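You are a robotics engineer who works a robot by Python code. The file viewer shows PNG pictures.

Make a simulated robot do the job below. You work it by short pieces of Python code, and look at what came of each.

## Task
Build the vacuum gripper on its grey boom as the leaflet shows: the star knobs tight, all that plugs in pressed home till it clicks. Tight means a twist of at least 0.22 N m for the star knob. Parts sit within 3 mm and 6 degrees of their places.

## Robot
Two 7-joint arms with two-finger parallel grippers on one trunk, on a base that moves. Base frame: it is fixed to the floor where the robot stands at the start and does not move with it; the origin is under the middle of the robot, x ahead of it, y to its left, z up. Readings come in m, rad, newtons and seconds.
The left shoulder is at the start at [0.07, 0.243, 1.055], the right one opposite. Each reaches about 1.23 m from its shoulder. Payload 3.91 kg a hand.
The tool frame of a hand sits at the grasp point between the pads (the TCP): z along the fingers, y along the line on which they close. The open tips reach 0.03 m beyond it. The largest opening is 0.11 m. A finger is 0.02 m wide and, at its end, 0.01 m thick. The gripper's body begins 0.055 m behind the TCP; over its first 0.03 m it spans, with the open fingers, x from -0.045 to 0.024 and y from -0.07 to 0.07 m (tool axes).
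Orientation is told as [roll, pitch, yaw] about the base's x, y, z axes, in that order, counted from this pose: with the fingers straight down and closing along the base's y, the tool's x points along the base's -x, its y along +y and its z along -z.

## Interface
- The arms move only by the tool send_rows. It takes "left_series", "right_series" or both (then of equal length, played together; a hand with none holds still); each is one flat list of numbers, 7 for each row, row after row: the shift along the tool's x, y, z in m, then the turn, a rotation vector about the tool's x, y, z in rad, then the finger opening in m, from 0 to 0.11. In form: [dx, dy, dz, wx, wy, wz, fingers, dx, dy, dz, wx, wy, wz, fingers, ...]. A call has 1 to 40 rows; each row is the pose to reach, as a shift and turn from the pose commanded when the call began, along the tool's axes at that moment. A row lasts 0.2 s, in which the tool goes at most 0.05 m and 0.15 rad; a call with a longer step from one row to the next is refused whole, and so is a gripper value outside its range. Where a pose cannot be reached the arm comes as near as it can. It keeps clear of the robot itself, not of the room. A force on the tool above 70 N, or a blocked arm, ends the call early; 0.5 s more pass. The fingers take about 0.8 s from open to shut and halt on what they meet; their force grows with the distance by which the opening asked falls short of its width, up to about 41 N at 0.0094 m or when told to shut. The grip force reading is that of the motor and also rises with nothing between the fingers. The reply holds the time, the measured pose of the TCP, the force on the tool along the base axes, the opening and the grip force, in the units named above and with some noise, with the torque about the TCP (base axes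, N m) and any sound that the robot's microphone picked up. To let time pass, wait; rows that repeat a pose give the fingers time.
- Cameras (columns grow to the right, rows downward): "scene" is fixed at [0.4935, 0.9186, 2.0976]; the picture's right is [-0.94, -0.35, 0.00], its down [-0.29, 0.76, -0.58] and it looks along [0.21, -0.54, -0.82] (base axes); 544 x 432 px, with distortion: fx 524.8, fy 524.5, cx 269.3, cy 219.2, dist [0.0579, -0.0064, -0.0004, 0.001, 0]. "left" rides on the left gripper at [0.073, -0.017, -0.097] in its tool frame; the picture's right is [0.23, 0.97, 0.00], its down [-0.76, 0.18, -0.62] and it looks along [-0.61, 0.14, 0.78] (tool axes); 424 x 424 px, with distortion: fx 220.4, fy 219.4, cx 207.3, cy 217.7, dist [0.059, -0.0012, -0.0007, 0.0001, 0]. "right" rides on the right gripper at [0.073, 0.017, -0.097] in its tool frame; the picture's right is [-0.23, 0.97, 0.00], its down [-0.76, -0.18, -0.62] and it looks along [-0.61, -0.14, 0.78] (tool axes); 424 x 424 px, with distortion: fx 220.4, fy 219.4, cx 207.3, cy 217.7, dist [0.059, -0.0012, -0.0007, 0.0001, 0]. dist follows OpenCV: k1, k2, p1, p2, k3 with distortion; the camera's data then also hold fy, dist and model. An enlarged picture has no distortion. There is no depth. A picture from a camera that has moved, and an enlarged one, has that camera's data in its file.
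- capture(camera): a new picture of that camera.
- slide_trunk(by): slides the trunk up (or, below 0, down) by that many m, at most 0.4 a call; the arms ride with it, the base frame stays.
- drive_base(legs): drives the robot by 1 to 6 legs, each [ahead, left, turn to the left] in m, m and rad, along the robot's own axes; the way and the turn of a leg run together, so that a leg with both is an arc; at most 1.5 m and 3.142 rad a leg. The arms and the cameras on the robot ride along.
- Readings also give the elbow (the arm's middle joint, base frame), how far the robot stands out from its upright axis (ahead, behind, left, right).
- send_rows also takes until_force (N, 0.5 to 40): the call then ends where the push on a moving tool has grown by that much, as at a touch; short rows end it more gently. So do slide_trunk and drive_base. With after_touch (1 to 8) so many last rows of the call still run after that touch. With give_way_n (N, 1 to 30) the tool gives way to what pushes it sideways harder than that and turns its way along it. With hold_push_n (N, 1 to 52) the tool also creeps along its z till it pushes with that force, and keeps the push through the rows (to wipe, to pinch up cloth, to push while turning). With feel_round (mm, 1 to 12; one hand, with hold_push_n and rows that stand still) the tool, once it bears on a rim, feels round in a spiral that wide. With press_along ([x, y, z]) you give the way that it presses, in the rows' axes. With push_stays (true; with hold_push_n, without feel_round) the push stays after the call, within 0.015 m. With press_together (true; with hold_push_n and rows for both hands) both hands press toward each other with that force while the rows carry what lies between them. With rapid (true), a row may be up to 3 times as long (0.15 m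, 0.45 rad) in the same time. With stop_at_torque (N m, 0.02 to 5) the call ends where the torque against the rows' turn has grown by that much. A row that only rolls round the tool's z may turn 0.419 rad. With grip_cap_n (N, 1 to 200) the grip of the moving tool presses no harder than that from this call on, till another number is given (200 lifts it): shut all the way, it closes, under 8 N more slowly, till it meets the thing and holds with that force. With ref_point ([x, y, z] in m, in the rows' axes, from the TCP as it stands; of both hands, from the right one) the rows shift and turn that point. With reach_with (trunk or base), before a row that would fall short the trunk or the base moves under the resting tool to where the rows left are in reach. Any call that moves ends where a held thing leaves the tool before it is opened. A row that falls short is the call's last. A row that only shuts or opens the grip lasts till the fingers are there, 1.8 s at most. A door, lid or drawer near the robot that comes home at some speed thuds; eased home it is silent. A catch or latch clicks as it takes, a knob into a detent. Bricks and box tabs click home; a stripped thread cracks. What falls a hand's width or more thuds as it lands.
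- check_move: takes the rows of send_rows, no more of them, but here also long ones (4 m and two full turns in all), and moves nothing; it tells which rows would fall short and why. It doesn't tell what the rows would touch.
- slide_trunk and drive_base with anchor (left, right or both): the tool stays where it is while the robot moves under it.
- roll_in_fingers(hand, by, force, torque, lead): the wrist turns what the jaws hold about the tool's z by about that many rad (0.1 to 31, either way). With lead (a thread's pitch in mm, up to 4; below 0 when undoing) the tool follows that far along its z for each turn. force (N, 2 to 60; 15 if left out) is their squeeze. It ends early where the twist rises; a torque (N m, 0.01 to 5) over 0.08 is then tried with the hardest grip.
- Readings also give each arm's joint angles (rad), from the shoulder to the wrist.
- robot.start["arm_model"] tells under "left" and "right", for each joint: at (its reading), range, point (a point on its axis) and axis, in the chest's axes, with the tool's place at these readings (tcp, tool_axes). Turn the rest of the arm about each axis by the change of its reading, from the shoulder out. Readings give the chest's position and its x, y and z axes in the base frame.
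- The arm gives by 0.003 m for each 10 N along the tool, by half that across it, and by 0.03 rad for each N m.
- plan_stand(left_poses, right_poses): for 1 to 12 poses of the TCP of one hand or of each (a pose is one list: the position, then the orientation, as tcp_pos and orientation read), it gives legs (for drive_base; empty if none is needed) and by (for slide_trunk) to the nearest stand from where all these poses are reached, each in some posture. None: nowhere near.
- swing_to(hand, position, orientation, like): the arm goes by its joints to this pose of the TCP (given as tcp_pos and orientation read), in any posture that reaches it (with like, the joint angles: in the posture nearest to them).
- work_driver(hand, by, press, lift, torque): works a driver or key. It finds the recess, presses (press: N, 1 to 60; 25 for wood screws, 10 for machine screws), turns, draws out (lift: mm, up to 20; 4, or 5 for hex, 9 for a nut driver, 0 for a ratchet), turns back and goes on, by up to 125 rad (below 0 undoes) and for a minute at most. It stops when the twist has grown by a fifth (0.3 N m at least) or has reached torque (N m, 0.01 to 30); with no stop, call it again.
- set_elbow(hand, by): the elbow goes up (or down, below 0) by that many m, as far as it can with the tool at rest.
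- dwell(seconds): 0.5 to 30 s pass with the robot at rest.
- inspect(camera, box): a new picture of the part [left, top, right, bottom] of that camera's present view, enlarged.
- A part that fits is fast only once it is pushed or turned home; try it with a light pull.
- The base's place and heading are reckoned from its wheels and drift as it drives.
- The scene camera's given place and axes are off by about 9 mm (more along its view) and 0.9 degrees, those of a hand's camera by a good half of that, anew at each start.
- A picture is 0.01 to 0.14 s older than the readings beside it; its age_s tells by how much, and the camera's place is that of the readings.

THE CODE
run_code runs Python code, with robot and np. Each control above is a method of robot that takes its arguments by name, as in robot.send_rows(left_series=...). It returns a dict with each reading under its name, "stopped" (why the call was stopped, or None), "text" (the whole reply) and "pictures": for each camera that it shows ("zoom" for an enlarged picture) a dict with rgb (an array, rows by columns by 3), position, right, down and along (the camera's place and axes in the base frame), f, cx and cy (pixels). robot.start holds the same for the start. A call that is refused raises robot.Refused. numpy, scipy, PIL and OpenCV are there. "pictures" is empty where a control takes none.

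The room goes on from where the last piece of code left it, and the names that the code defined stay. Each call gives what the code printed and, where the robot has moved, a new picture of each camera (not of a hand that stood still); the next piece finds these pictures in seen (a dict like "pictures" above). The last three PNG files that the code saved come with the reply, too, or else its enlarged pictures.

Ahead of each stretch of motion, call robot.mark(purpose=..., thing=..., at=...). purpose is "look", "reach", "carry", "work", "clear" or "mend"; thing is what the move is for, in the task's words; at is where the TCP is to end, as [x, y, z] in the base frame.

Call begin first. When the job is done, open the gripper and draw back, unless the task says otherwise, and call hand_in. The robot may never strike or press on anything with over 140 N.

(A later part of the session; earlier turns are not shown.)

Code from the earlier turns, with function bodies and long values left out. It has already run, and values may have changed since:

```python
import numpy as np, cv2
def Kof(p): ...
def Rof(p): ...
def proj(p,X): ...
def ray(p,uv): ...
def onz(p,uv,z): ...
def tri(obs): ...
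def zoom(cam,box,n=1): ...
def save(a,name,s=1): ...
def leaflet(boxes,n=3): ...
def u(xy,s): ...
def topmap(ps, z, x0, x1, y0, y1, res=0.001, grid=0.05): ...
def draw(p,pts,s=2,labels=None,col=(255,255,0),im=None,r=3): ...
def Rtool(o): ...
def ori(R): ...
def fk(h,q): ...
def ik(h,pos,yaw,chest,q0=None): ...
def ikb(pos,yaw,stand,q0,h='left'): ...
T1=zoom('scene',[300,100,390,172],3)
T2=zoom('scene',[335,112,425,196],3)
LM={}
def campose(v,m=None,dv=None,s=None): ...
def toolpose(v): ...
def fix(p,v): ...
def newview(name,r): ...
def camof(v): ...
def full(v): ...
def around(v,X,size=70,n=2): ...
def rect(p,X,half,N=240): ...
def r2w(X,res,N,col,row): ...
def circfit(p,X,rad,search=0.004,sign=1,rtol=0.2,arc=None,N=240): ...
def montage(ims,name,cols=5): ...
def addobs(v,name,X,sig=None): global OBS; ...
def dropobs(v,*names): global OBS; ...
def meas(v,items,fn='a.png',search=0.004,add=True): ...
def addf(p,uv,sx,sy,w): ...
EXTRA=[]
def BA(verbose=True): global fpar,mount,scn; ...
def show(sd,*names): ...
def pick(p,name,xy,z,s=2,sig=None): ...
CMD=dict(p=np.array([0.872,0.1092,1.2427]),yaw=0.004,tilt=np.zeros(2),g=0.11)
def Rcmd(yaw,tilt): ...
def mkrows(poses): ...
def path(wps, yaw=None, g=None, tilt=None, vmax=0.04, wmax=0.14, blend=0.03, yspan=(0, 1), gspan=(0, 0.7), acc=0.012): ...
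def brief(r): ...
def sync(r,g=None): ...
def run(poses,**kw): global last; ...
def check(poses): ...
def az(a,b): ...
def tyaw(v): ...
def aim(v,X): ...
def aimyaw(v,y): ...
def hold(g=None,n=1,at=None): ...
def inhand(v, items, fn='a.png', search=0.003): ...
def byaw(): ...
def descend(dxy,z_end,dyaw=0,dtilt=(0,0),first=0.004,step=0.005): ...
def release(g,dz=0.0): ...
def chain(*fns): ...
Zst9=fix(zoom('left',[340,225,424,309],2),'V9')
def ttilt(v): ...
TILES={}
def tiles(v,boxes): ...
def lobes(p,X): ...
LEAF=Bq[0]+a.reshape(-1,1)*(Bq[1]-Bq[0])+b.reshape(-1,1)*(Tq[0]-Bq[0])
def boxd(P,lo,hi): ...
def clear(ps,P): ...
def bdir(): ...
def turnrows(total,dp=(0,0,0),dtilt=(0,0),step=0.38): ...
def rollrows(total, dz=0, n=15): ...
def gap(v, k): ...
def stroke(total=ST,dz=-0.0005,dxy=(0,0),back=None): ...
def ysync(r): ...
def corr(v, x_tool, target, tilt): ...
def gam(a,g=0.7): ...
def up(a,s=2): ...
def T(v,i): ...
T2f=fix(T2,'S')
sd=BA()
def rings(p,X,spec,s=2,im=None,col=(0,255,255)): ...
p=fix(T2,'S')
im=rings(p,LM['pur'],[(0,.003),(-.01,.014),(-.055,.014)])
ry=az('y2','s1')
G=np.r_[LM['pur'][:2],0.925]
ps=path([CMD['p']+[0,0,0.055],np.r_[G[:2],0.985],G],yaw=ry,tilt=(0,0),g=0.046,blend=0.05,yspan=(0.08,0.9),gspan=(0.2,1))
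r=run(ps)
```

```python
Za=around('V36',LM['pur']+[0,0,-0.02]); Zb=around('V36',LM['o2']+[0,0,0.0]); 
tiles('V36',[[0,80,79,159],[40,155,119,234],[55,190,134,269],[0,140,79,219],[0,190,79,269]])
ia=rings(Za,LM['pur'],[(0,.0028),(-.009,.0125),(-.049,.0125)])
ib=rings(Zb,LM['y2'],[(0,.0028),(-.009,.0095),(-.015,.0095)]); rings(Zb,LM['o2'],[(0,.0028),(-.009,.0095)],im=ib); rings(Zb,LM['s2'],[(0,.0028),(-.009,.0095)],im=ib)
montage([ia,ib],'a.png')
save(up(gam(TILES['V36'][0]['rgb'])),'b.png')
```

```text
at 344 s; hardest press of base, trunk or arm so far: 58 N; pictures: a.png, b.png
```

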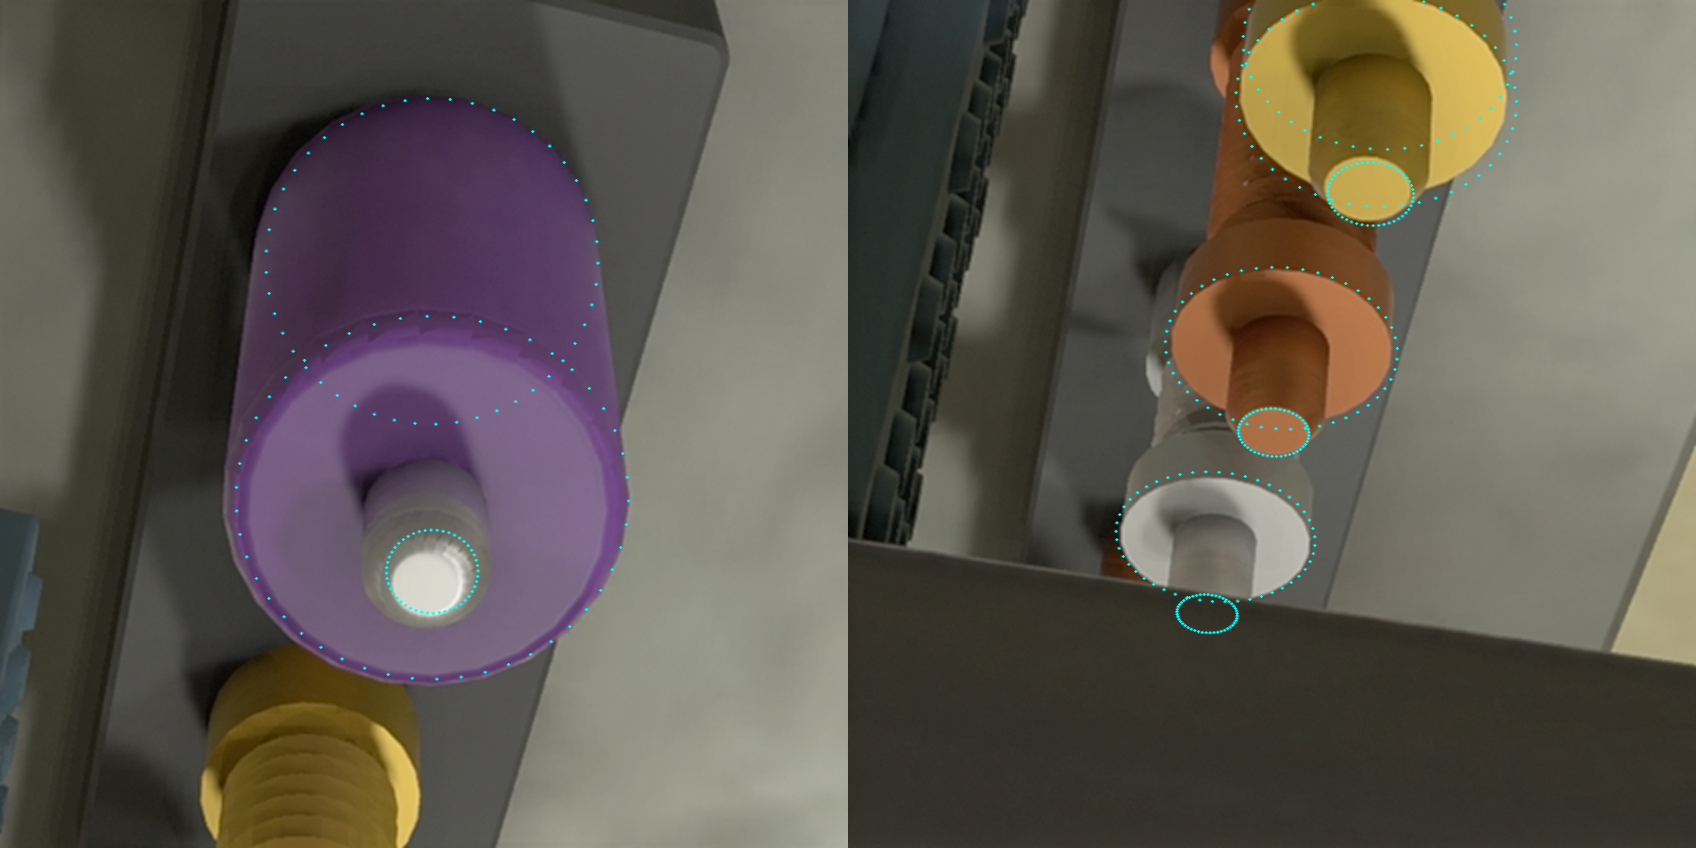

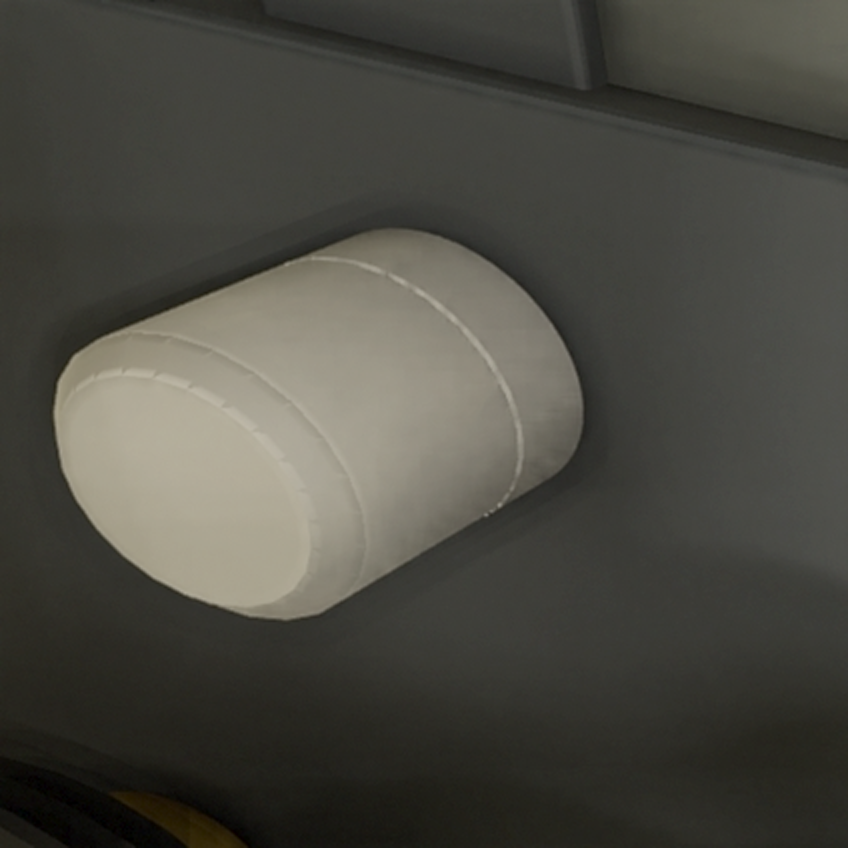

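```python
pick(Za,'pur',(427,583),0);pick(Zb,'y2',(520,189),0);pick(Zb,'o2',(426,433),0)
pick(T('V36',0),'cap',(185,490),0.84,sig=0.0015); pick(fix(T1,'S'),'cap',(706,125),0.84,sig=0.0004)
sd=BA(False); show(sd,'pur','y2','o2','cap')
tg=aim('V36',np.r_[LM['pur'][:2],0.864])
ps=path([tg],yaw=aimyaw('V36',ry),tilt=CMD['tilt']-ttilt('V36'),acc=0.009)
r=run(ps+hold(0.0,at=ps[-1]))
V37=newview('V37',r); t,R=toolpose('V37'); c3=R.T@(LM['pur']-t); print(c3,ttilt('V37'))
Za=around('V37',LM['pur']+[0,0,-0.02],90)
save(rings(Za,LM['pur'],[(0,.0024),(-.0095,.0115),(-.011,.013),(-.0495,.013)]),'a.png')
```

```text
pur [ 0.5383 -0.4142  0.8694] [0.4 0.6 1.1]
y2 [ 0.5489 -0.3735  0.8896] [0.4 0.5 0.8]
o2 [ 0.5597 -0.333   0.8738] [0.4 0.5 0.9]
cap [ 0.6813 -0.4407  0.8412] [0.7 0.6 1.1]
time_s: 346.0 | left_tcp_pos: [0.5382, -0.4137, 0.8649] | left_orientation: [0.001, -0.006, 1.312] | left_force: [0.1, 1.1, 2.0] | left_wrist_torque: [-0.01, 0.04, 0.0] | left_grip_width: 0.0246 | left_finger_force: 41.2 | left_joint angles: [1.372, -0.215, -1.669, 1.861, -1.78, 1.58, 0.251] | left joints allow a turn about the tool's z of: [3.142, -2.967]
   cmd [ 0.5391 -0.4144  0.868 ] 1.3166 [-0.0031  0.0047] meas-cmd mm [-0.9  0.7 -3.1] chest z 1.1722
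[-0.0003 -0.0006 -0.0046] [ 0.0068 -0.0003]
at 346 s; hardest press of base, trunk or arm so far: 58 N; pictures: scene, left, a.png
```

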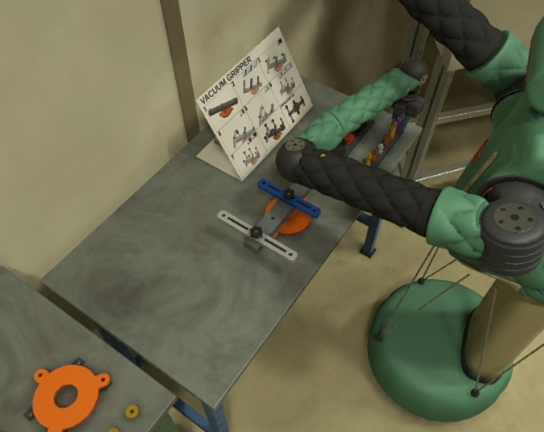

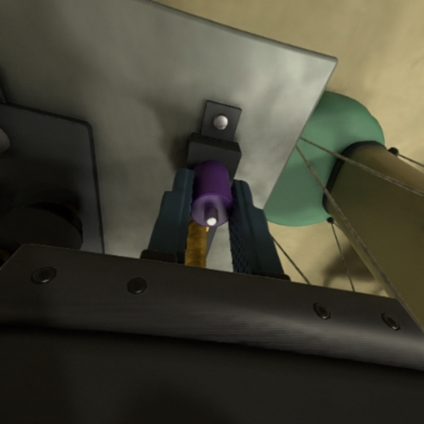

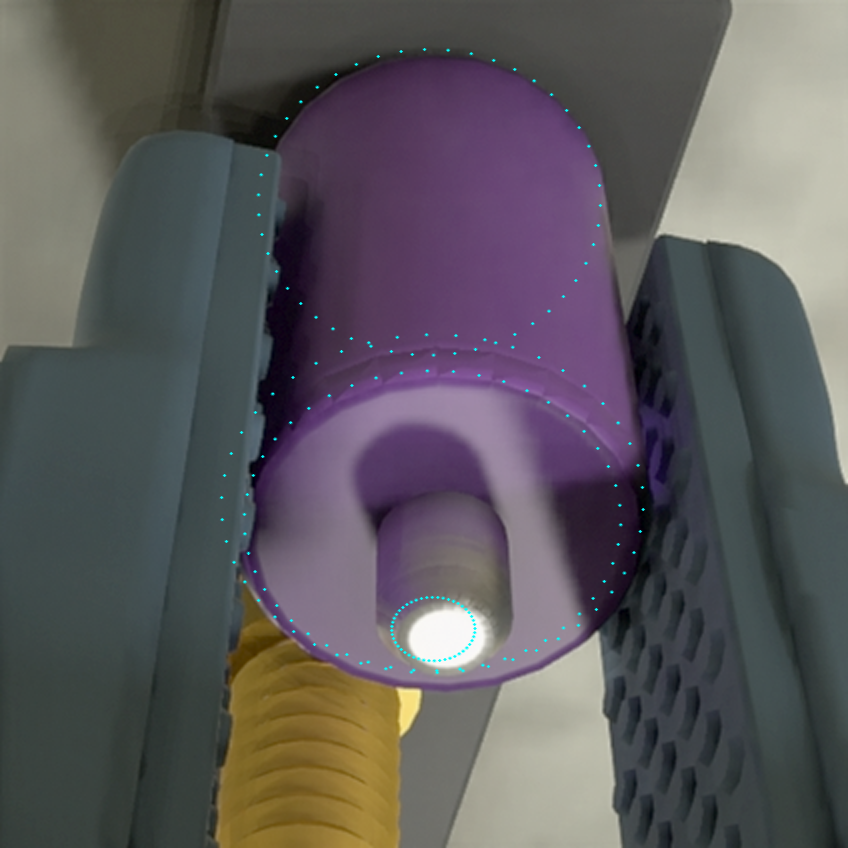

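```python
def px2tool(p,xy,ztool,s=2):
    t,R=toolpose(p['view']); q=fix(p,p['view']); d=R.T@ray(q,u(xy,s))[0]; o=R.T@(q['position']-t); return o+d*(ztool-o[2])/d[2]
tip=px2tool(Za,(445,637),c3[2]); print(tip); tilt0=ttilt('V37')
robot.mark(purpose='carry',thing='purple body into the hole of the boom',at=[0.791,0.115,0.93])
h=np.r_[LM['hole'][:2],0.975]+[0.0005,0,0]
ps=path([CMD['p']+[0,0,0.135],np.r_[h[:2]-[0.015,0.04],1.0],h],tilt=(0.002,0.001),blend=0.07,acc=0.009); print(len(ps))
r=run(ps); assert not r['stopped']
V38=newview('V38',r)
t,R=toolpose('V38')
Za=around('V38',t+[0,0,-0.03],100)
im=rings(Za,t+R@tip,[(0,.0024),(-.0095,.0113),(-.011,.0125),(-.0495,.0125)]); rings(Za,LM['hole'],[(0,.0052)],im=im,col=(255,0,255)); save(im,'a.png')
```

```text
[-0.0007  0.0002 -0.0046]
22
time_s: 351.2 | left_tcp_pos: [0.7906, 0.1144, 0.9731] | left_orientation: [0.001, -0.006, 1.311] | left_force: [-1.5, 0.2, -1.4] | left_wrist_torque: [-0.01, -0.01, -0.02] | left_grip_width: 0.0246 | left_finger_force: 41.4 | left_joint angles: [1.415, 0.86, -1.398, 2.162, -1.635, 1.676, -0.545] | left joints allow a turn about the tool's z of: [2.443, -3.491]
   cmd [0.7911 0.1146 0.975 ] 1.3166 [0.002 0.001] meas-cmd mm [-0.5 -0.2 -1.9] chest z 1.1728
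at 351 s; hardest press of base, trunk or arm so far: 58 N; pictures: scene, left, a.png
```

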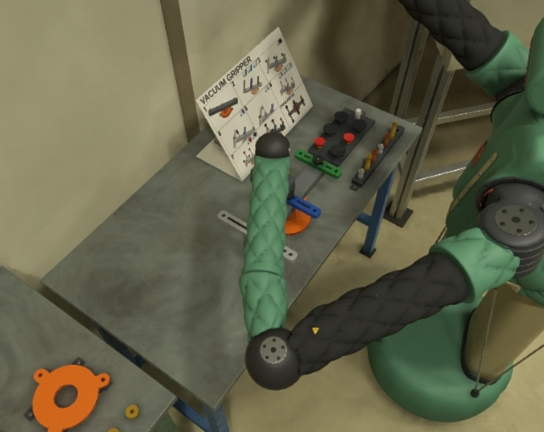

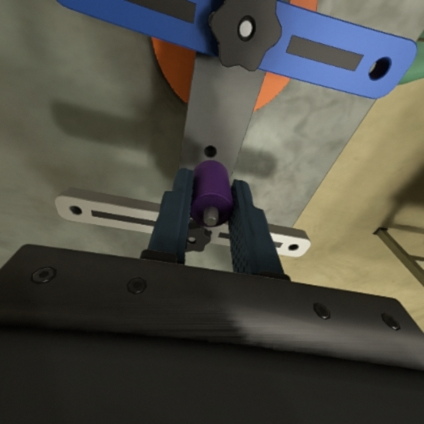

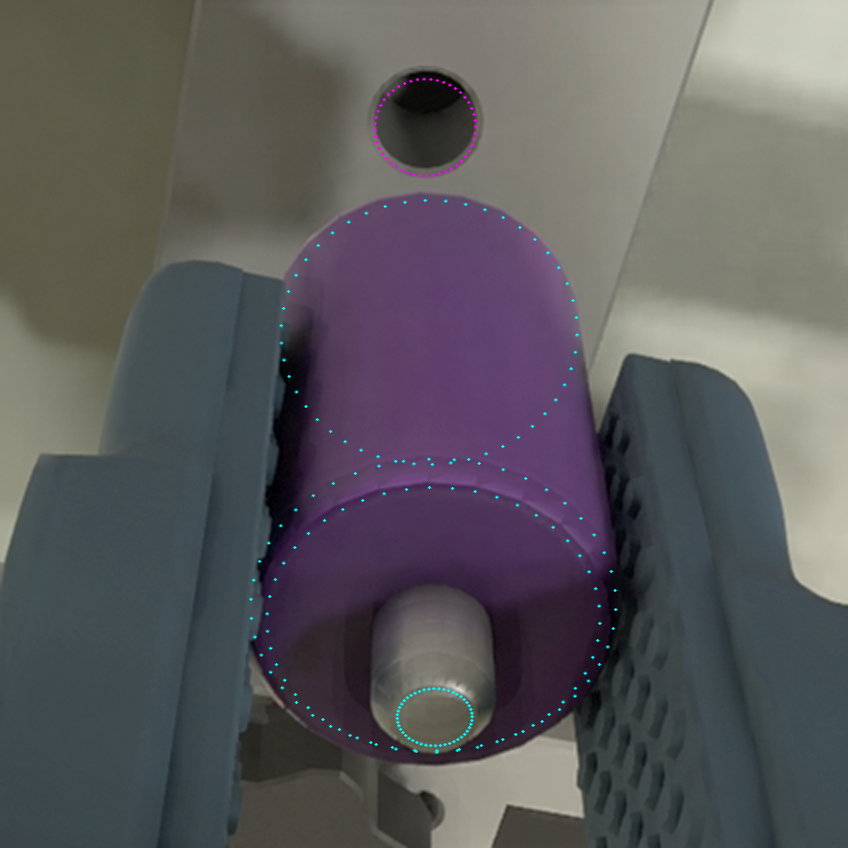

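```python
for k in ('hWn','hWf'): LM[k]=LM[k+'0'].copy()
EXTRA.append(lambda G:np.array([G(k)[2]-G(k+'0')[2] for k in ('hWn','hWf')])/0.0003)
meas('S',[(k,.0052,dict(rtol=.04)) for k in ('hWn','hWf')],'b.png')
meas('V38',[(k,.0052,dict(rtol=.03)) for k in ('hole','hBn','hWn','hWf')],'a.png',search=0.003)
sd=BA(False); show(sd,'hole','hWn','hWf')
e,dt=corr('V38',tip+[0.0001,-0.0001,0],LM['hole'],tilt0)
print(toolpose('V38')[0])
```

```text
S hWn [0.7016 0.2211 0.8999] r 5.18 shift [0.01 0.03]
S hWf [0.9198 0.163  0.8998] r 5.18 shift [0.07 0.01]
V38 hole [0.7906 0.1138 0.8838] r 5.21 shift [-0.03 -0.83]
V38 hBn [0.6852 0.0596 0.8998] r 5.41 shift [ 0.06 -0.75]
V38 hWn [0.7016 0.2201 0.8999] r 5.12 shift [-0.01 -0.95]
V38 hWf [0.9199 0.1622 0.8998] r 5.18 shift [ 0.17 -0.77]
hole [0.7905 0.1145 0.8837] [0.2 0.2 0.8]
hWn [0.7015 0.221  0.8997] [0.3 0.3 0.8]
hWf [0.9198 0.1629 0.8997] [0.3 0.3 0.8]
corr mm [ -0.07  -0.2  -94.74] dtilt [0.0012 0.0008]
[0.7906 0.1141 0.9739]
at 351 s; hardest press of base, trunk or arm so far: 58 N; pictures: b.png, a.png
```

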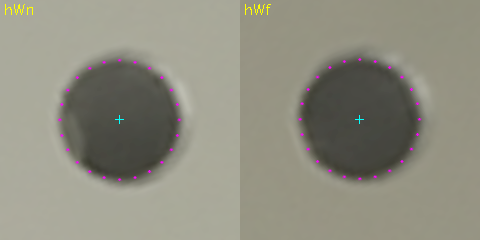

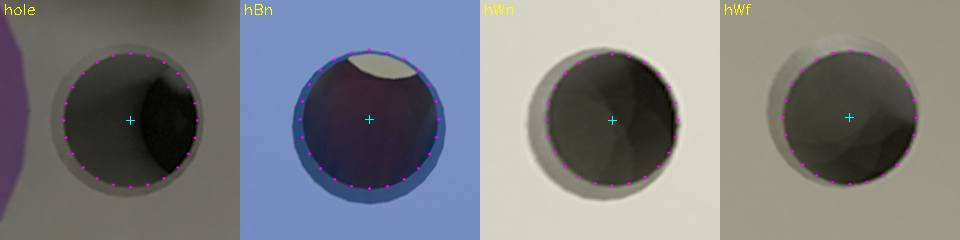

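```python
r=run(descend(e[:2],0.927,dtilt=dt,first=0.005,step=0.005),until_force=6)
V39=newview('V39',r); print(toolpose('V39')[0],ttilt('V39'))
t,R=toolpose('V39')
Za=around('V39',t+[0,0,-0.03],100)
im=rings(Za,t+R@tip,[(0,.0024),(-.0495,.0125)]); rings(Za,LM['hole']+[0,0,.0008],[(0,.0125)],im=im,col=(255,0,255)); save(im,'a.png')
```

```text
time_s: 353.4 | left_tcp_pos: [0.7917, 0.1142, 0.9422] | left_orientation: [0.002, -0.006, 1.311] | left_force: [0.0, 0.6, 0.8] | left_wrist_torque: [0.03, 0.03, 0.0] | left_grip_width: 0.0246 | left_finger_force: 41.2 | left_joint angles: [1.377, 0.86, -1.417, 2.155, -1.682, 1.648, -0.55] | left joints allow a turn about the tool's z of: [2.443, -3.491] | stopped in row 8 (left hand): the force on the tool changed by as much as was asked; the commanded pose now lies on the row's line, as far along as the tool got
   cmd [0.7917 0.1142 0.9422] 1.311 [0.0063 0.0004] meas-cmd mm [0. 0. 0.] chest z 1.1728
[0.792  0.1143 0.9424] [0.0054 0.0017]
at 353 s; hardest press of base, trunk or arm so far: 58 N; pictures: scene, left, a.png
```

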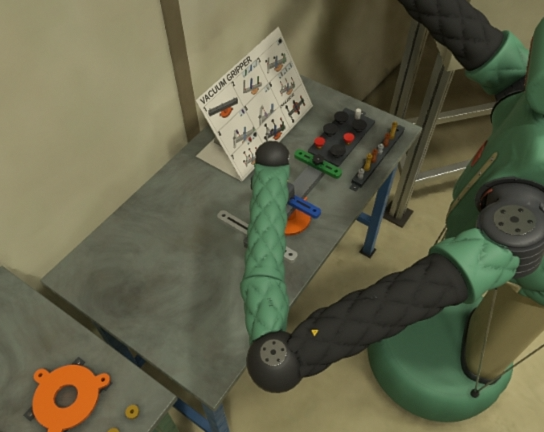

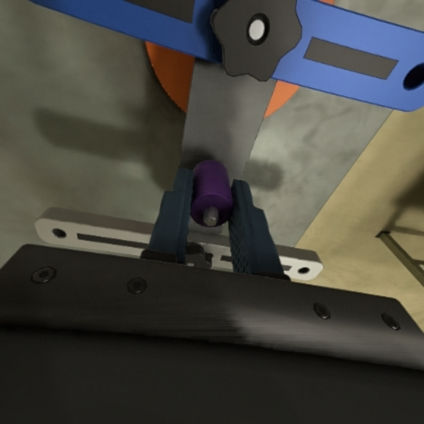

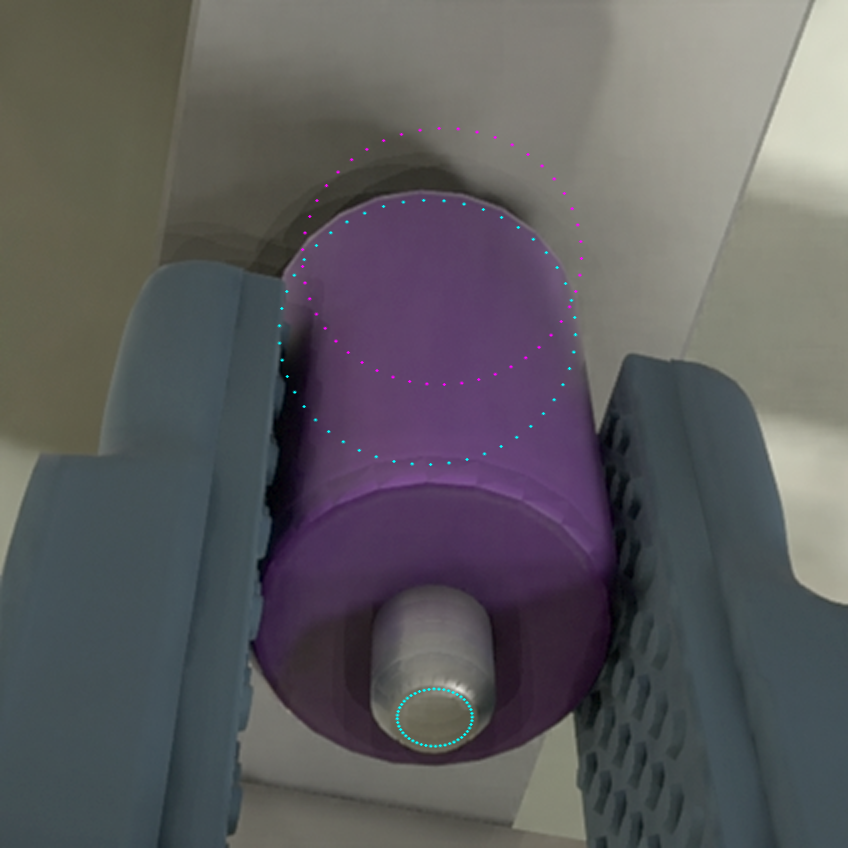

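```python
meas('V39',[(k,.0052,dict(rtol=.03)) for k in ('hWn','hWf')],'a.png',search=0.003)
LM['sB2']=LM['sB'].copy()
meas('V39',[('sB',.003,dict(rtol=.1,sign=-1))],'b.png',search=0.003)
sd=BA(False); show(sd,'hole','sB')
e,dt=corr('V39',tip+[0.0001,-0.0001,0],LM['hole'],tilt0); print(toolpose('V39')[0])
```

```text
V39 hWn [0.7022 0.2212 0.8997] r 5.07 shift [0.67 0.26]
V39 hWf [0.9201 0.1634 0.8997] r 5.16 shift [0.27 0.55]
V39 sB [0.7709 0.0379 0.9134] r 2.99 shift [0.66 0.66]
hole [0.7906 0.1146 0.8838] [0.2 0.2 0.8]
sB [0.7703 0.0373 0.9135] [0.2 0.2 0.8]
corr mm [ -0.98   0.2  -63.42] dtilt [ 0.0014 -0.002 ]
[0.7916 0.1138 0.9426]
at 353 s; hardest press of base, trunk or arm so far: 58 N; pictures: a.png, b.png
```

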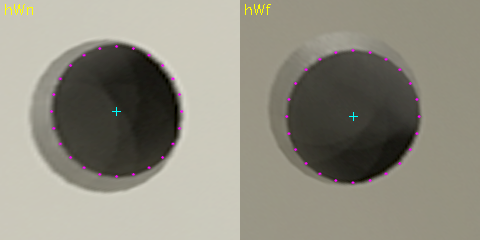

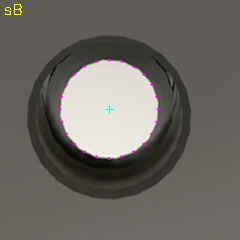

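```python
r=run(descend(e[:2],0.927,dtilt=dt,first=-0.0003,step=0.004),until_force=6)
V40=newview('V40',r); print(toolpose('V40')[0],ttilt('V40'))
```

```text
time_s: 355.1 | left_tcp_pos: [0.7898, 0.1154, 0.9298] | left_orientation: [0.002, -0.006, 1.311] | left_force: [-0.6, 2.5, -2.2] | left_wrist_torque: [0.04, 0.02, 0.0] | left_grip_width: 0.0246 | left_finger_force: 41.1 | left_joint angles: [1.36, 0.862, -1.426, 2.155, -1.702, 1.637, -0.552] | left joints allow a turn about the tool's z of: [2.443, -3.491] | heard: snap | stopped in row 5 (left hand): the force on the tool changed by as much as was asked; the commanded pose now lies on the row's line, as far along as the tool got
   cmd [0.7898 0.1154 0.9298] 1.311 [0.0063 0.0004] meas-cmd mm [0. 0. 0.] chest z 1.1727
[0.7899 0.1148 0.9297] [0.0062 0.0007]
at 355 s; hardest press of base, trunk or arm so far: 58 N; pictures: scene, left
```

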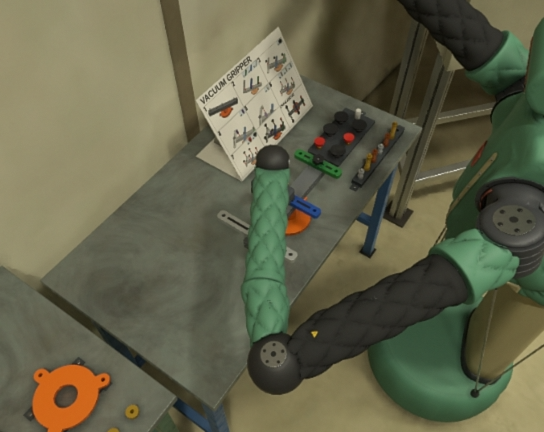

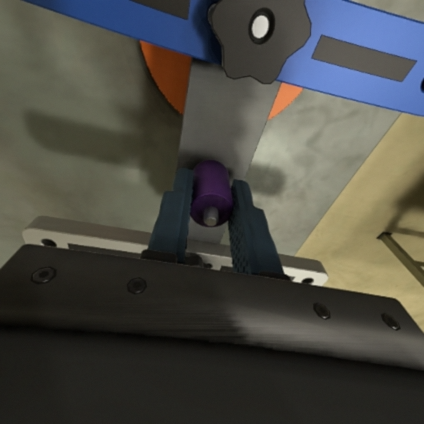

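```python
def pull(d=0.004,F=4):
    p0=CMD['p'].copy(); z0=p0[2]
    r=run([(p0+[0,0,x],CMD['yaw'],CMD['tilt'].copy(),CMD['g']) for x in np.linspace(d/4,d,4)],until_force=F)
    print('   rose mm',round((r['left_tcp_pos'][2]-z0)*1e3,2)); return r
robot.mark(purpose='work',thing='light pull on the purple body',at=[0.790,0.115,0.93])
r=pull()
V41=newview('V41',r); t,R=toolpose('V41')
Za=around('V41',t+[0,0,-0.03],100)
im=rings(Za,t+R@tip,[(0,.0024),(-.0495,.0125)]); rings(Za,LM['hole']+[0,0,.0008],[(0,.0125)],im=im,col=(255,0,255)); save(im,'a.png')
```

```text
time_s: 356.1 | left_tcp_pos: [0.7898, 0.1154, 0.9298] | left_orientation: [0.002, -0.006, 1.311] | left_force: [-0.9, 1.1, -1.2] | left_wrist_torque: [0.02, 0.07, -0.01] | left_grip_width: 0.0246 | left_finger_force: 41.3 | left_joint angles: [1.36, 0.862, -1.424, 2.157, -1.703, 1.637, -0.552] | left joints allow a turn about the tool's z of: [2.443, -3.491] | stopped in row 2 (left hand): the force on the tool changed by as much as was asked; the commanded pose now lies on the row's line, as far along as the tool got
   cmd [0.7898 0.1154 0.9298] 1.311 [0.0063 0.0004] meas-cmd mm [0. 0. 0.] chest z 1.1728
   rose mm 0.0
at 356 s; hardest press of base, trunk or arm so far: 58 N; pictures: scene, a.png
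```

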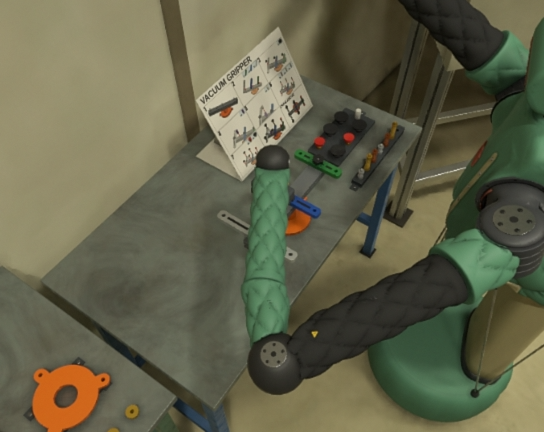

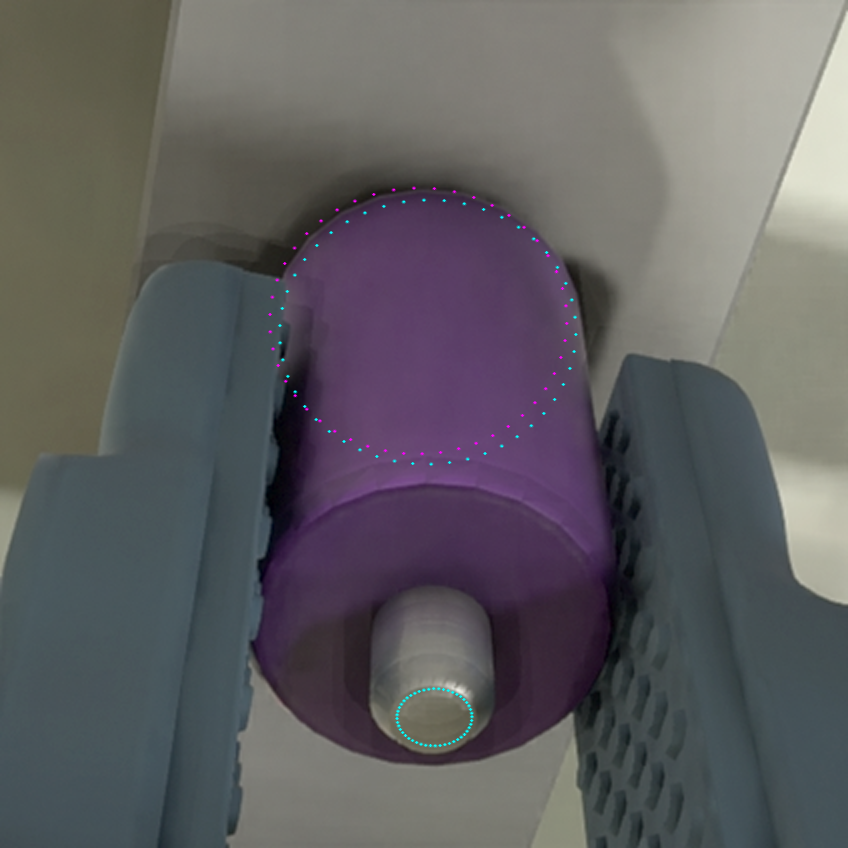

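```python
T1f=fix(T1,'S')
CUP=dict(K1=(499,195),K2=(717,296),K3=(370,342),R1=(591,444),R2=(238,492),K4=(461,600))
ims=[]
for k,xy in CUP.items():
    X=onz(T1f,u(xy,2),0.838)[0]; c,rr,dbg=circfit(T1f,X,0.026 if k[0]=='K' else 0.018,0.002,sign=0,rtol=0.08); addobs('S',k,c,0.0003); print(k,c,rr); cv2.putText(dbg,k,(3,14),0,0.5,(255,255,0),1); ims.append(dbg)
montage(ims,'a.png',6)
ims=[]
for v,i,k in (('V13',0,'R2'),('V13',1,'K4'),('V13',2,'R1'),('V20',1,'K4'),('V20',2,'R2'),('V36',1,'K2'),('V36',2,'R1'),('V14',0,'K4')):
    c,rr,dbg=circfit(T(v,i),LM[k],0.026 if k[0]=='K' else 0.018,0.005,sign=0,rtol=0.06); print(v,k,c,rr); cv2.putText(dbg,v+k,(3,14),0,0.5,(255,255,0),1); ims.append(dbg); CUP[v,k]=c
montage(ims,'b.png',4)
```

```text
K1 [ 0.7289 -0.3967  0.838 ] 0.0249402156298026
K2 [ 0.6613 -0.3791  0.838 ] 0.024978800892705676
K3 [ 0.7467 -0.3292  0.838 ] 0.024952736248305872
R1 [ 0.6791 -0.3117  0.838 ] 0.01713880418178017
R2 [ 0.7643 -0.2617  0.838 ] 0.017053868946906716
K4 [ 0.6969 -0.2438  0.838 ] 0.024939280775031433
V13 R2 [ 0.7644 -0.2613  0.838 ] 0.01708136442026719
V13 K4 [ 0.6968 -0.2433  0.838 ] 0.02503373004534225
V13 R1 [ 0.6788 -0.3113  0.838 ] 0.01703766719661036
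V20 K4 [ 0.6969 -0.2429  0.838 ] 0.0249072290388034
V20 R2 [ 0.7644 -0.2609  0.838 ] 0.016931670422936022
V36 K2 [ 0.6616 -0.3783  0.838 ] 0.025004708122217462
V36 R1 [ 0.6794 -0.3105  0.838 ] 0.017038822225528834
V14 K4 [ 0.697  -0.2437  0.838 ] 0.02529198582303722
at 356 s; hardest press of base, trunk or arm so far: 58 N; pictures: a.png, b.png
```

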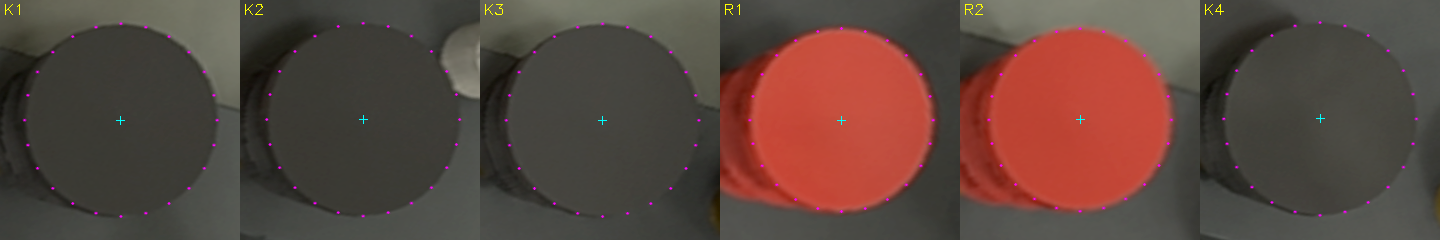

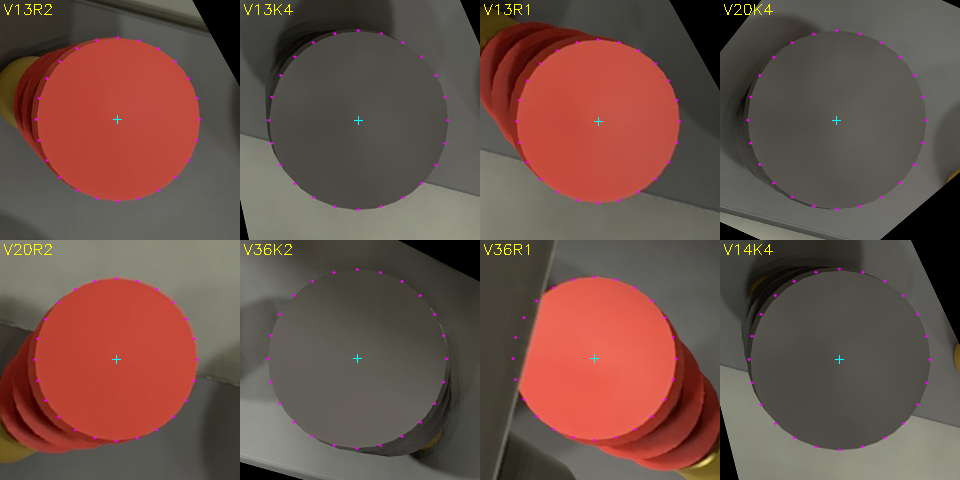

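```python
for key,c in list(CUP.items()):
    if isinstance(key,tuple) and key[0]!='V14': addobs(key[0],key[1],c,0.001)
EXTRA.append(lambda G:np.array([G(k)[2]-G('K4')[2] for k in ('K1','K2','K3')]+[G('R1')[2]-G('R2')[2]])/0.0002)
sd=BA(False); show(sd,'K1','K2','K3','K4','R1','R2','cap')
robot.mark(purpose='clear',thing='purple body',at=[0.790,0.115,0.93])
r=run(release(0.046))
robot.mark(purpose='reach',thing='white cap',at=[0.681,-0.441,0.85])
G=np.r_[LM['cap'][:2],0.90]
ps=path([CMD['p']+[0,0,0.085],np.r_[G[:2],0.975],G],yaw=ry,tilt=(0,0),blend=0.04,acc=0.011); print(len(ps),clear(ps,LEAF))
r=run(ps); assert not r['stopped']
V42=newview('V42',r)
Za=around('V42',LM['cap']+[0,0,-0.015])
save(rings(Za,LM['cap'],[(0,.009),(-.003,.011),(-.034,.011)]),'a.png')
meas('V42',[(k,.025,dict(sign=0,rtol=.02)) for k in ('K1','K2')],'b.png',add=False)
```

```text
K1 [ 0.7289 -0.3962  0.8383] [0.6 1.  0.9]
K2 [ 0.6613 -0.3784  0.8383] [0.4 0.5 0.9]
K3 [ 0.7466 -0.3287  0.8383] [0.6 0.9 0.9]
K4 [ 0.6969 -0.2431  0.8383] [0.3 0.5 0.9]
R1 [ 0.679  -0.3109  0.8384] [0.3 0.5 0.9]
R2 [ 0.7644 -0.261   0.8383] [0.3 0.5 0.9]
cap [ 0.6814 -0.4406  0.841 ] [0.7 0.5 1.1]
time_s: 356.6 | left_tcp_pos: [0.7898, 0.1137, 0.9301] | left_orientation: [-0.004, -0.009, 1.313] | left_force: [-0.9, -0.2, -0.6] | left_mean force: [0.16, 1.07, -0.73] | left_wrist_torque: [-0.01, 0.01, 0.04] | left_grip_width: 0.0456 | left_finger_force: 0.0 | left_joint angles: [1.36, 0.86, -1.426, 2.161, -1.71, 1.637, -0.546] | left joints allow a turn about the tool's z of: [2.443, -3.491]
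   cmd [0.7898 0.1154 0.9298] 1.311 [0.0063 0.0004] meas-cmd mm [ 0.  -1.7  0.3] chest z 1.1729
22 [0.136 0.156 0.166 0.197 0.225]
time_s: 362.2 | left_tcp_pos: [0.6816, -0.4427, 0.9] | left_orientation: [-0.004, -0.008, 1.311] | left_force: [0.4, -0.2, -0.2] | left_wrist_torque: [0.0, 0.05, -0.02] | left_grip_width: 0.0456 | left_finger_force: 0.0 | left_joint angles: [1.395, -0.188, -1.567, 1.614, -1.759, 1.62, -0.033] | left joints allow a turn about the tool's z of: [2.967, -3.142]
   cmd [ 0.6814 -0.4406  0.9   ] 1.3148 [0. 0.] meas-cmd mm [ 0.2 -2.1  0. ] chest z 1.1737
V42 K1 [ 0.7288 -0.3968  0.8383] r 25.12 shift [-0.12 -0.62]
V42 K2 [ 0.6616 -0.3784  0.8383] r 24.92 shift [0.28 0.03]
at 362 s; hardest press of base, trunk or arm so far: 58 N; pictures: scene, left, a.png, b.png
```

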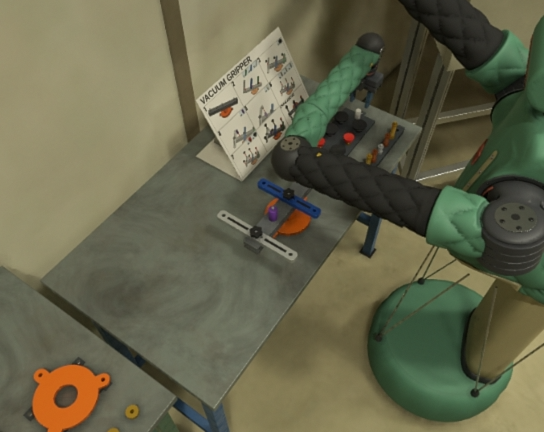

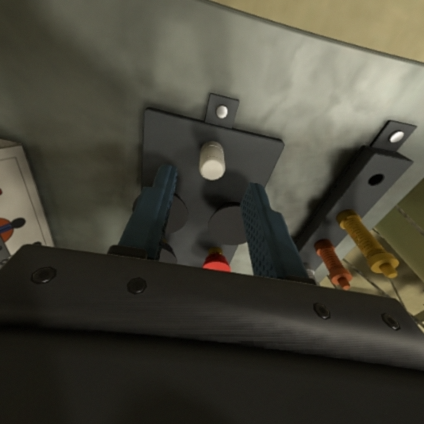

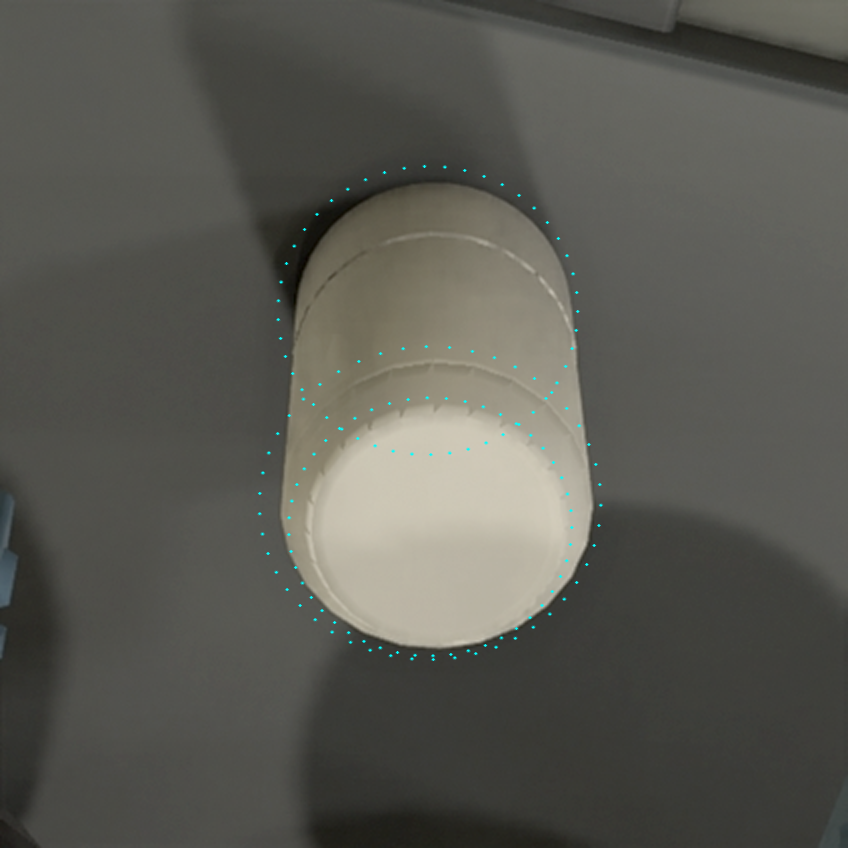

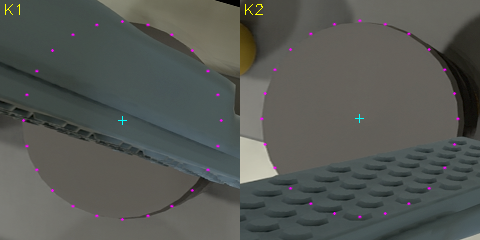

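```python
pick(Za,'cap',(438,528),0)
sd=BA(False); show(sd,'cap')
tg=aim('V42',np.r_[LM['cap'][:2],0.849])
ps=path([tg],yaw=aimyaw('V42',ry),tilt=CMD['tilt']-ttilt('V42')*0.7,acc=0.009)
r=run(ps+hold(0.0,at=ps[-1]))
V43=newview('V43',r); t,R=toolpose('V43'); c3=R.T@(LM['cap']-t); tilt0=ttilt('V43'); print(c3,tilt0)
Za=around('V43',LM['cap']+[0,0,-0.015],80)
save(rings(Za,LM['cap'],[(0,.0082),(-.003,.01),(-.0335,.01)]),'a.png')
Zs=around('S',LM['hole']+[0,0,0.03],40)
save(rings(Zs,LM['hole']+[0,0,0.0503],[(0,.0024),(-.0095,.0115),(-.0495,.0125)]),'b.png')
```

```text
cap [ 0.6812 -0.4407  0.8411] [0.5 0.4 1. ]
time_s: 364.2 | left_tcp_pos: [0.6814, -0.4391, 0.8486] | left_orientation: [0.004, 0.002, 1.317] | left_force: [-1.1, 0.5, 0.3] | left_wrist_torque: [-0.01, 0.07, 0.0] | left_grip_width: 0.0187 | left_finger_force: 40.4 | left_joint angles: [1.342, -0.18, -1.618, 1.599, -1.803, 1.567, -0.042] | left joints allow a turn about the tool's z of: [2.967, -3.316]
   cmd [ 0.6803 -0.4385  0.849 ] 1.3174 [-0.0042  0.0047] meas-cmd mm [ 1.1 -0.6 -0.4] chest z 1.1738
[0.0013 0.0005 0.0073] [-0.0008  0.0037]
at 364 s; hardest press of base, trunk or arm so far: 58 N; pictures: scene, left, a.png, b.png
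```

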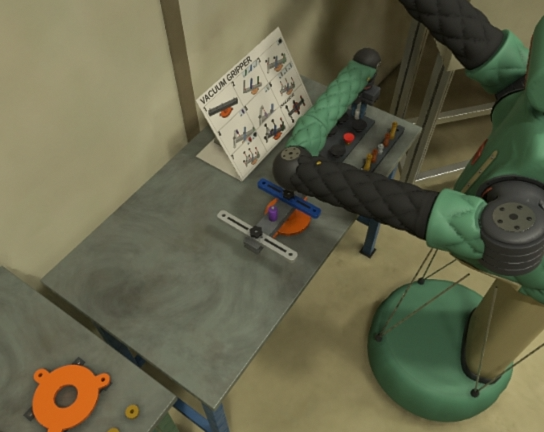

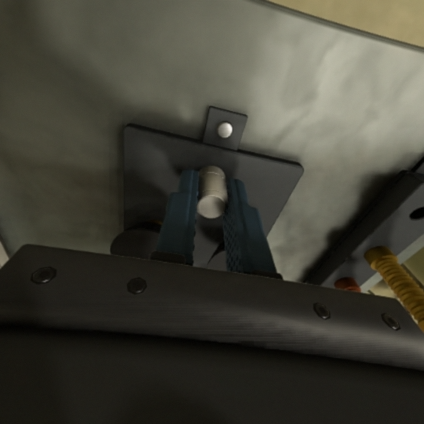

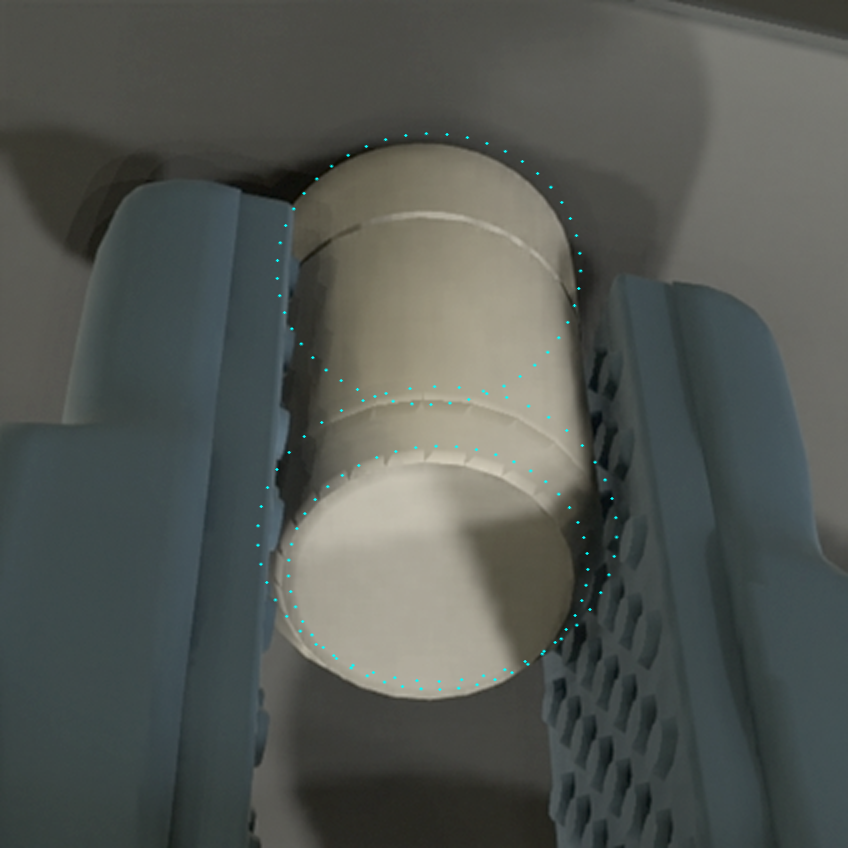

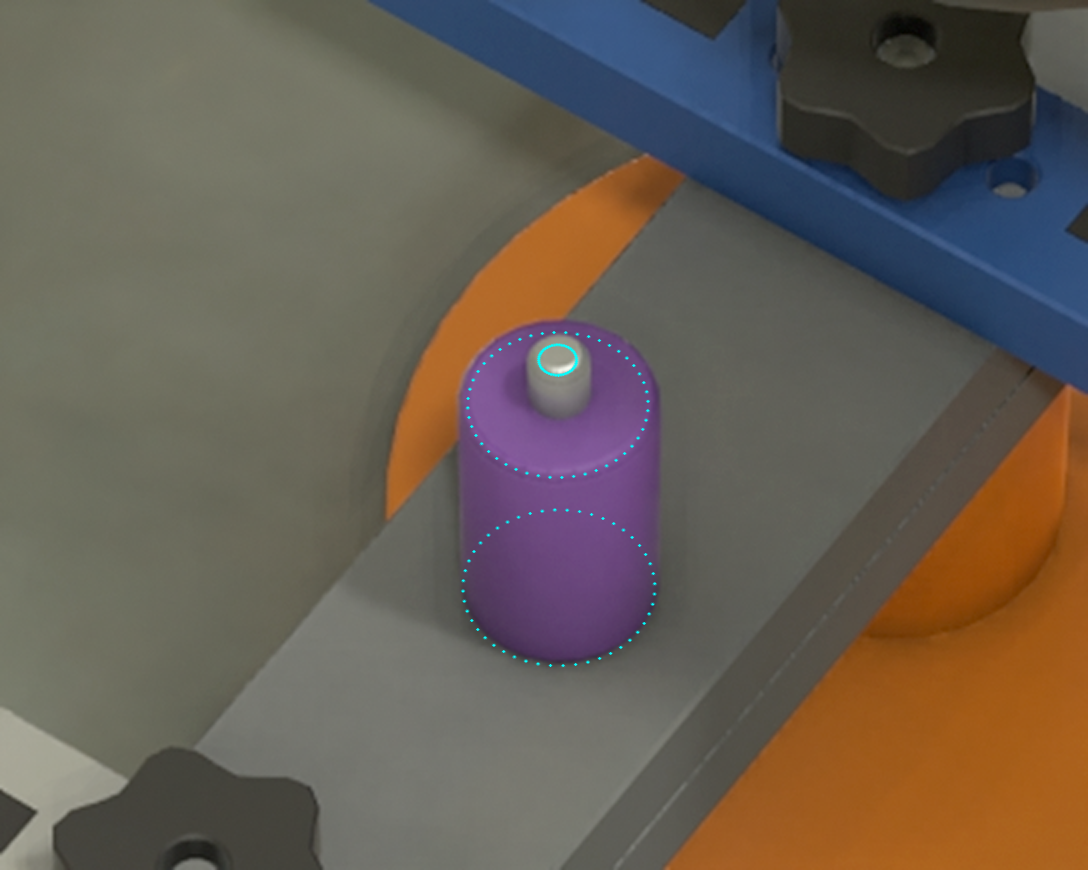

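```python
top=px2tool(Za,(428,577),c3[2]); print(top)
LM['purT']=LM['hole']+[0,0,0.0505]; PT=np.array([LM['hole'][0]-0.0002,LM['hole'][1]-0.0001,0.9345])
robot.mark(purpose='carry',thing='white cap onto the purple body',at=[0.790,0.115,0.966])
h=np.r_[PT[:2]+[0.0003,0.0007],0.9805]
ps=path([CMD['p']+[0,0,0.15],np.r_[h[:2],1.02],h],tilt=(-0.003,0.004),blend=0.06,acc=0.009); print(len(ps))
r=run(ps); assert not r['stopped']
V44=newview('V44',r)
meas('V44',[(k,.0052,dict(rtol=.03)) for k in ('hBn','hWn','hWf')]+[('sB',.003,dict(rtol=.05,sign=-1))],'b.png',search=0.003)
sd=BA(False); t,R=toolpose('V44'); print(t)
e,dt=corr('V44',top,PT,tilt0)
Za=around('V44',t+[0,0,-0.045],90)
im=rings(Za,t+R@top,[(0,.0082),(-.0335,.0098)]); rings(Za,PT,[(-.0095,.0115),(-.0495,.0125)],im=im,col=(255,0,255)); save(im,'a.png')
```

```text
[0.0009 0.0001 0.0073]
23
time_s: 369.9 | left_tcp_pos: [0.7914, 0.1139, 0.9815] | left_orientation: [0.002, 0.002, 1.319] | left_force: [0.8, -0.1, 0.0] | left_wrist_torque: [-0.04, -0.01, -0.03] | left_grip_width: 0.0185 | left_finger_force: 40.7 | left_joint angles: [1.393, 0.857, -1.36, 2.161, -1.634, 1.693, -0.539] | left joints allow a turn about the tool's z of: [2.443, -3.491]
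   cmd [0.7907 0.1152 0.9805] 1.3174 [-0.003  0.004] meas-cmd mm [ 0.7 -1.3  1. ] chest z 1.1767
V44 hBn [0.6855 0.0608 0.8998] r 5.43 shift [0.24 0.51]
V44 hWn [0.7016 0.2216 0.8998] r 5.13 shift [0.05 0.57]
V44 hWf [0.92   0.1636 0.8998] r 5.18 shift [0.15 0.65]
V44 sB [0.7705 0.0378 0.9134] r 3.01 shift [0.23 0.48]
[0.7914 0.1137 0.9812]
corr mm [ -0.7    1.68 -39.39] dtilt [0.0013 0.0012]
at 370 s; hardest press of base, trunk or arm so far: 58 N; pictures: scene, left, b.png, a.png
```

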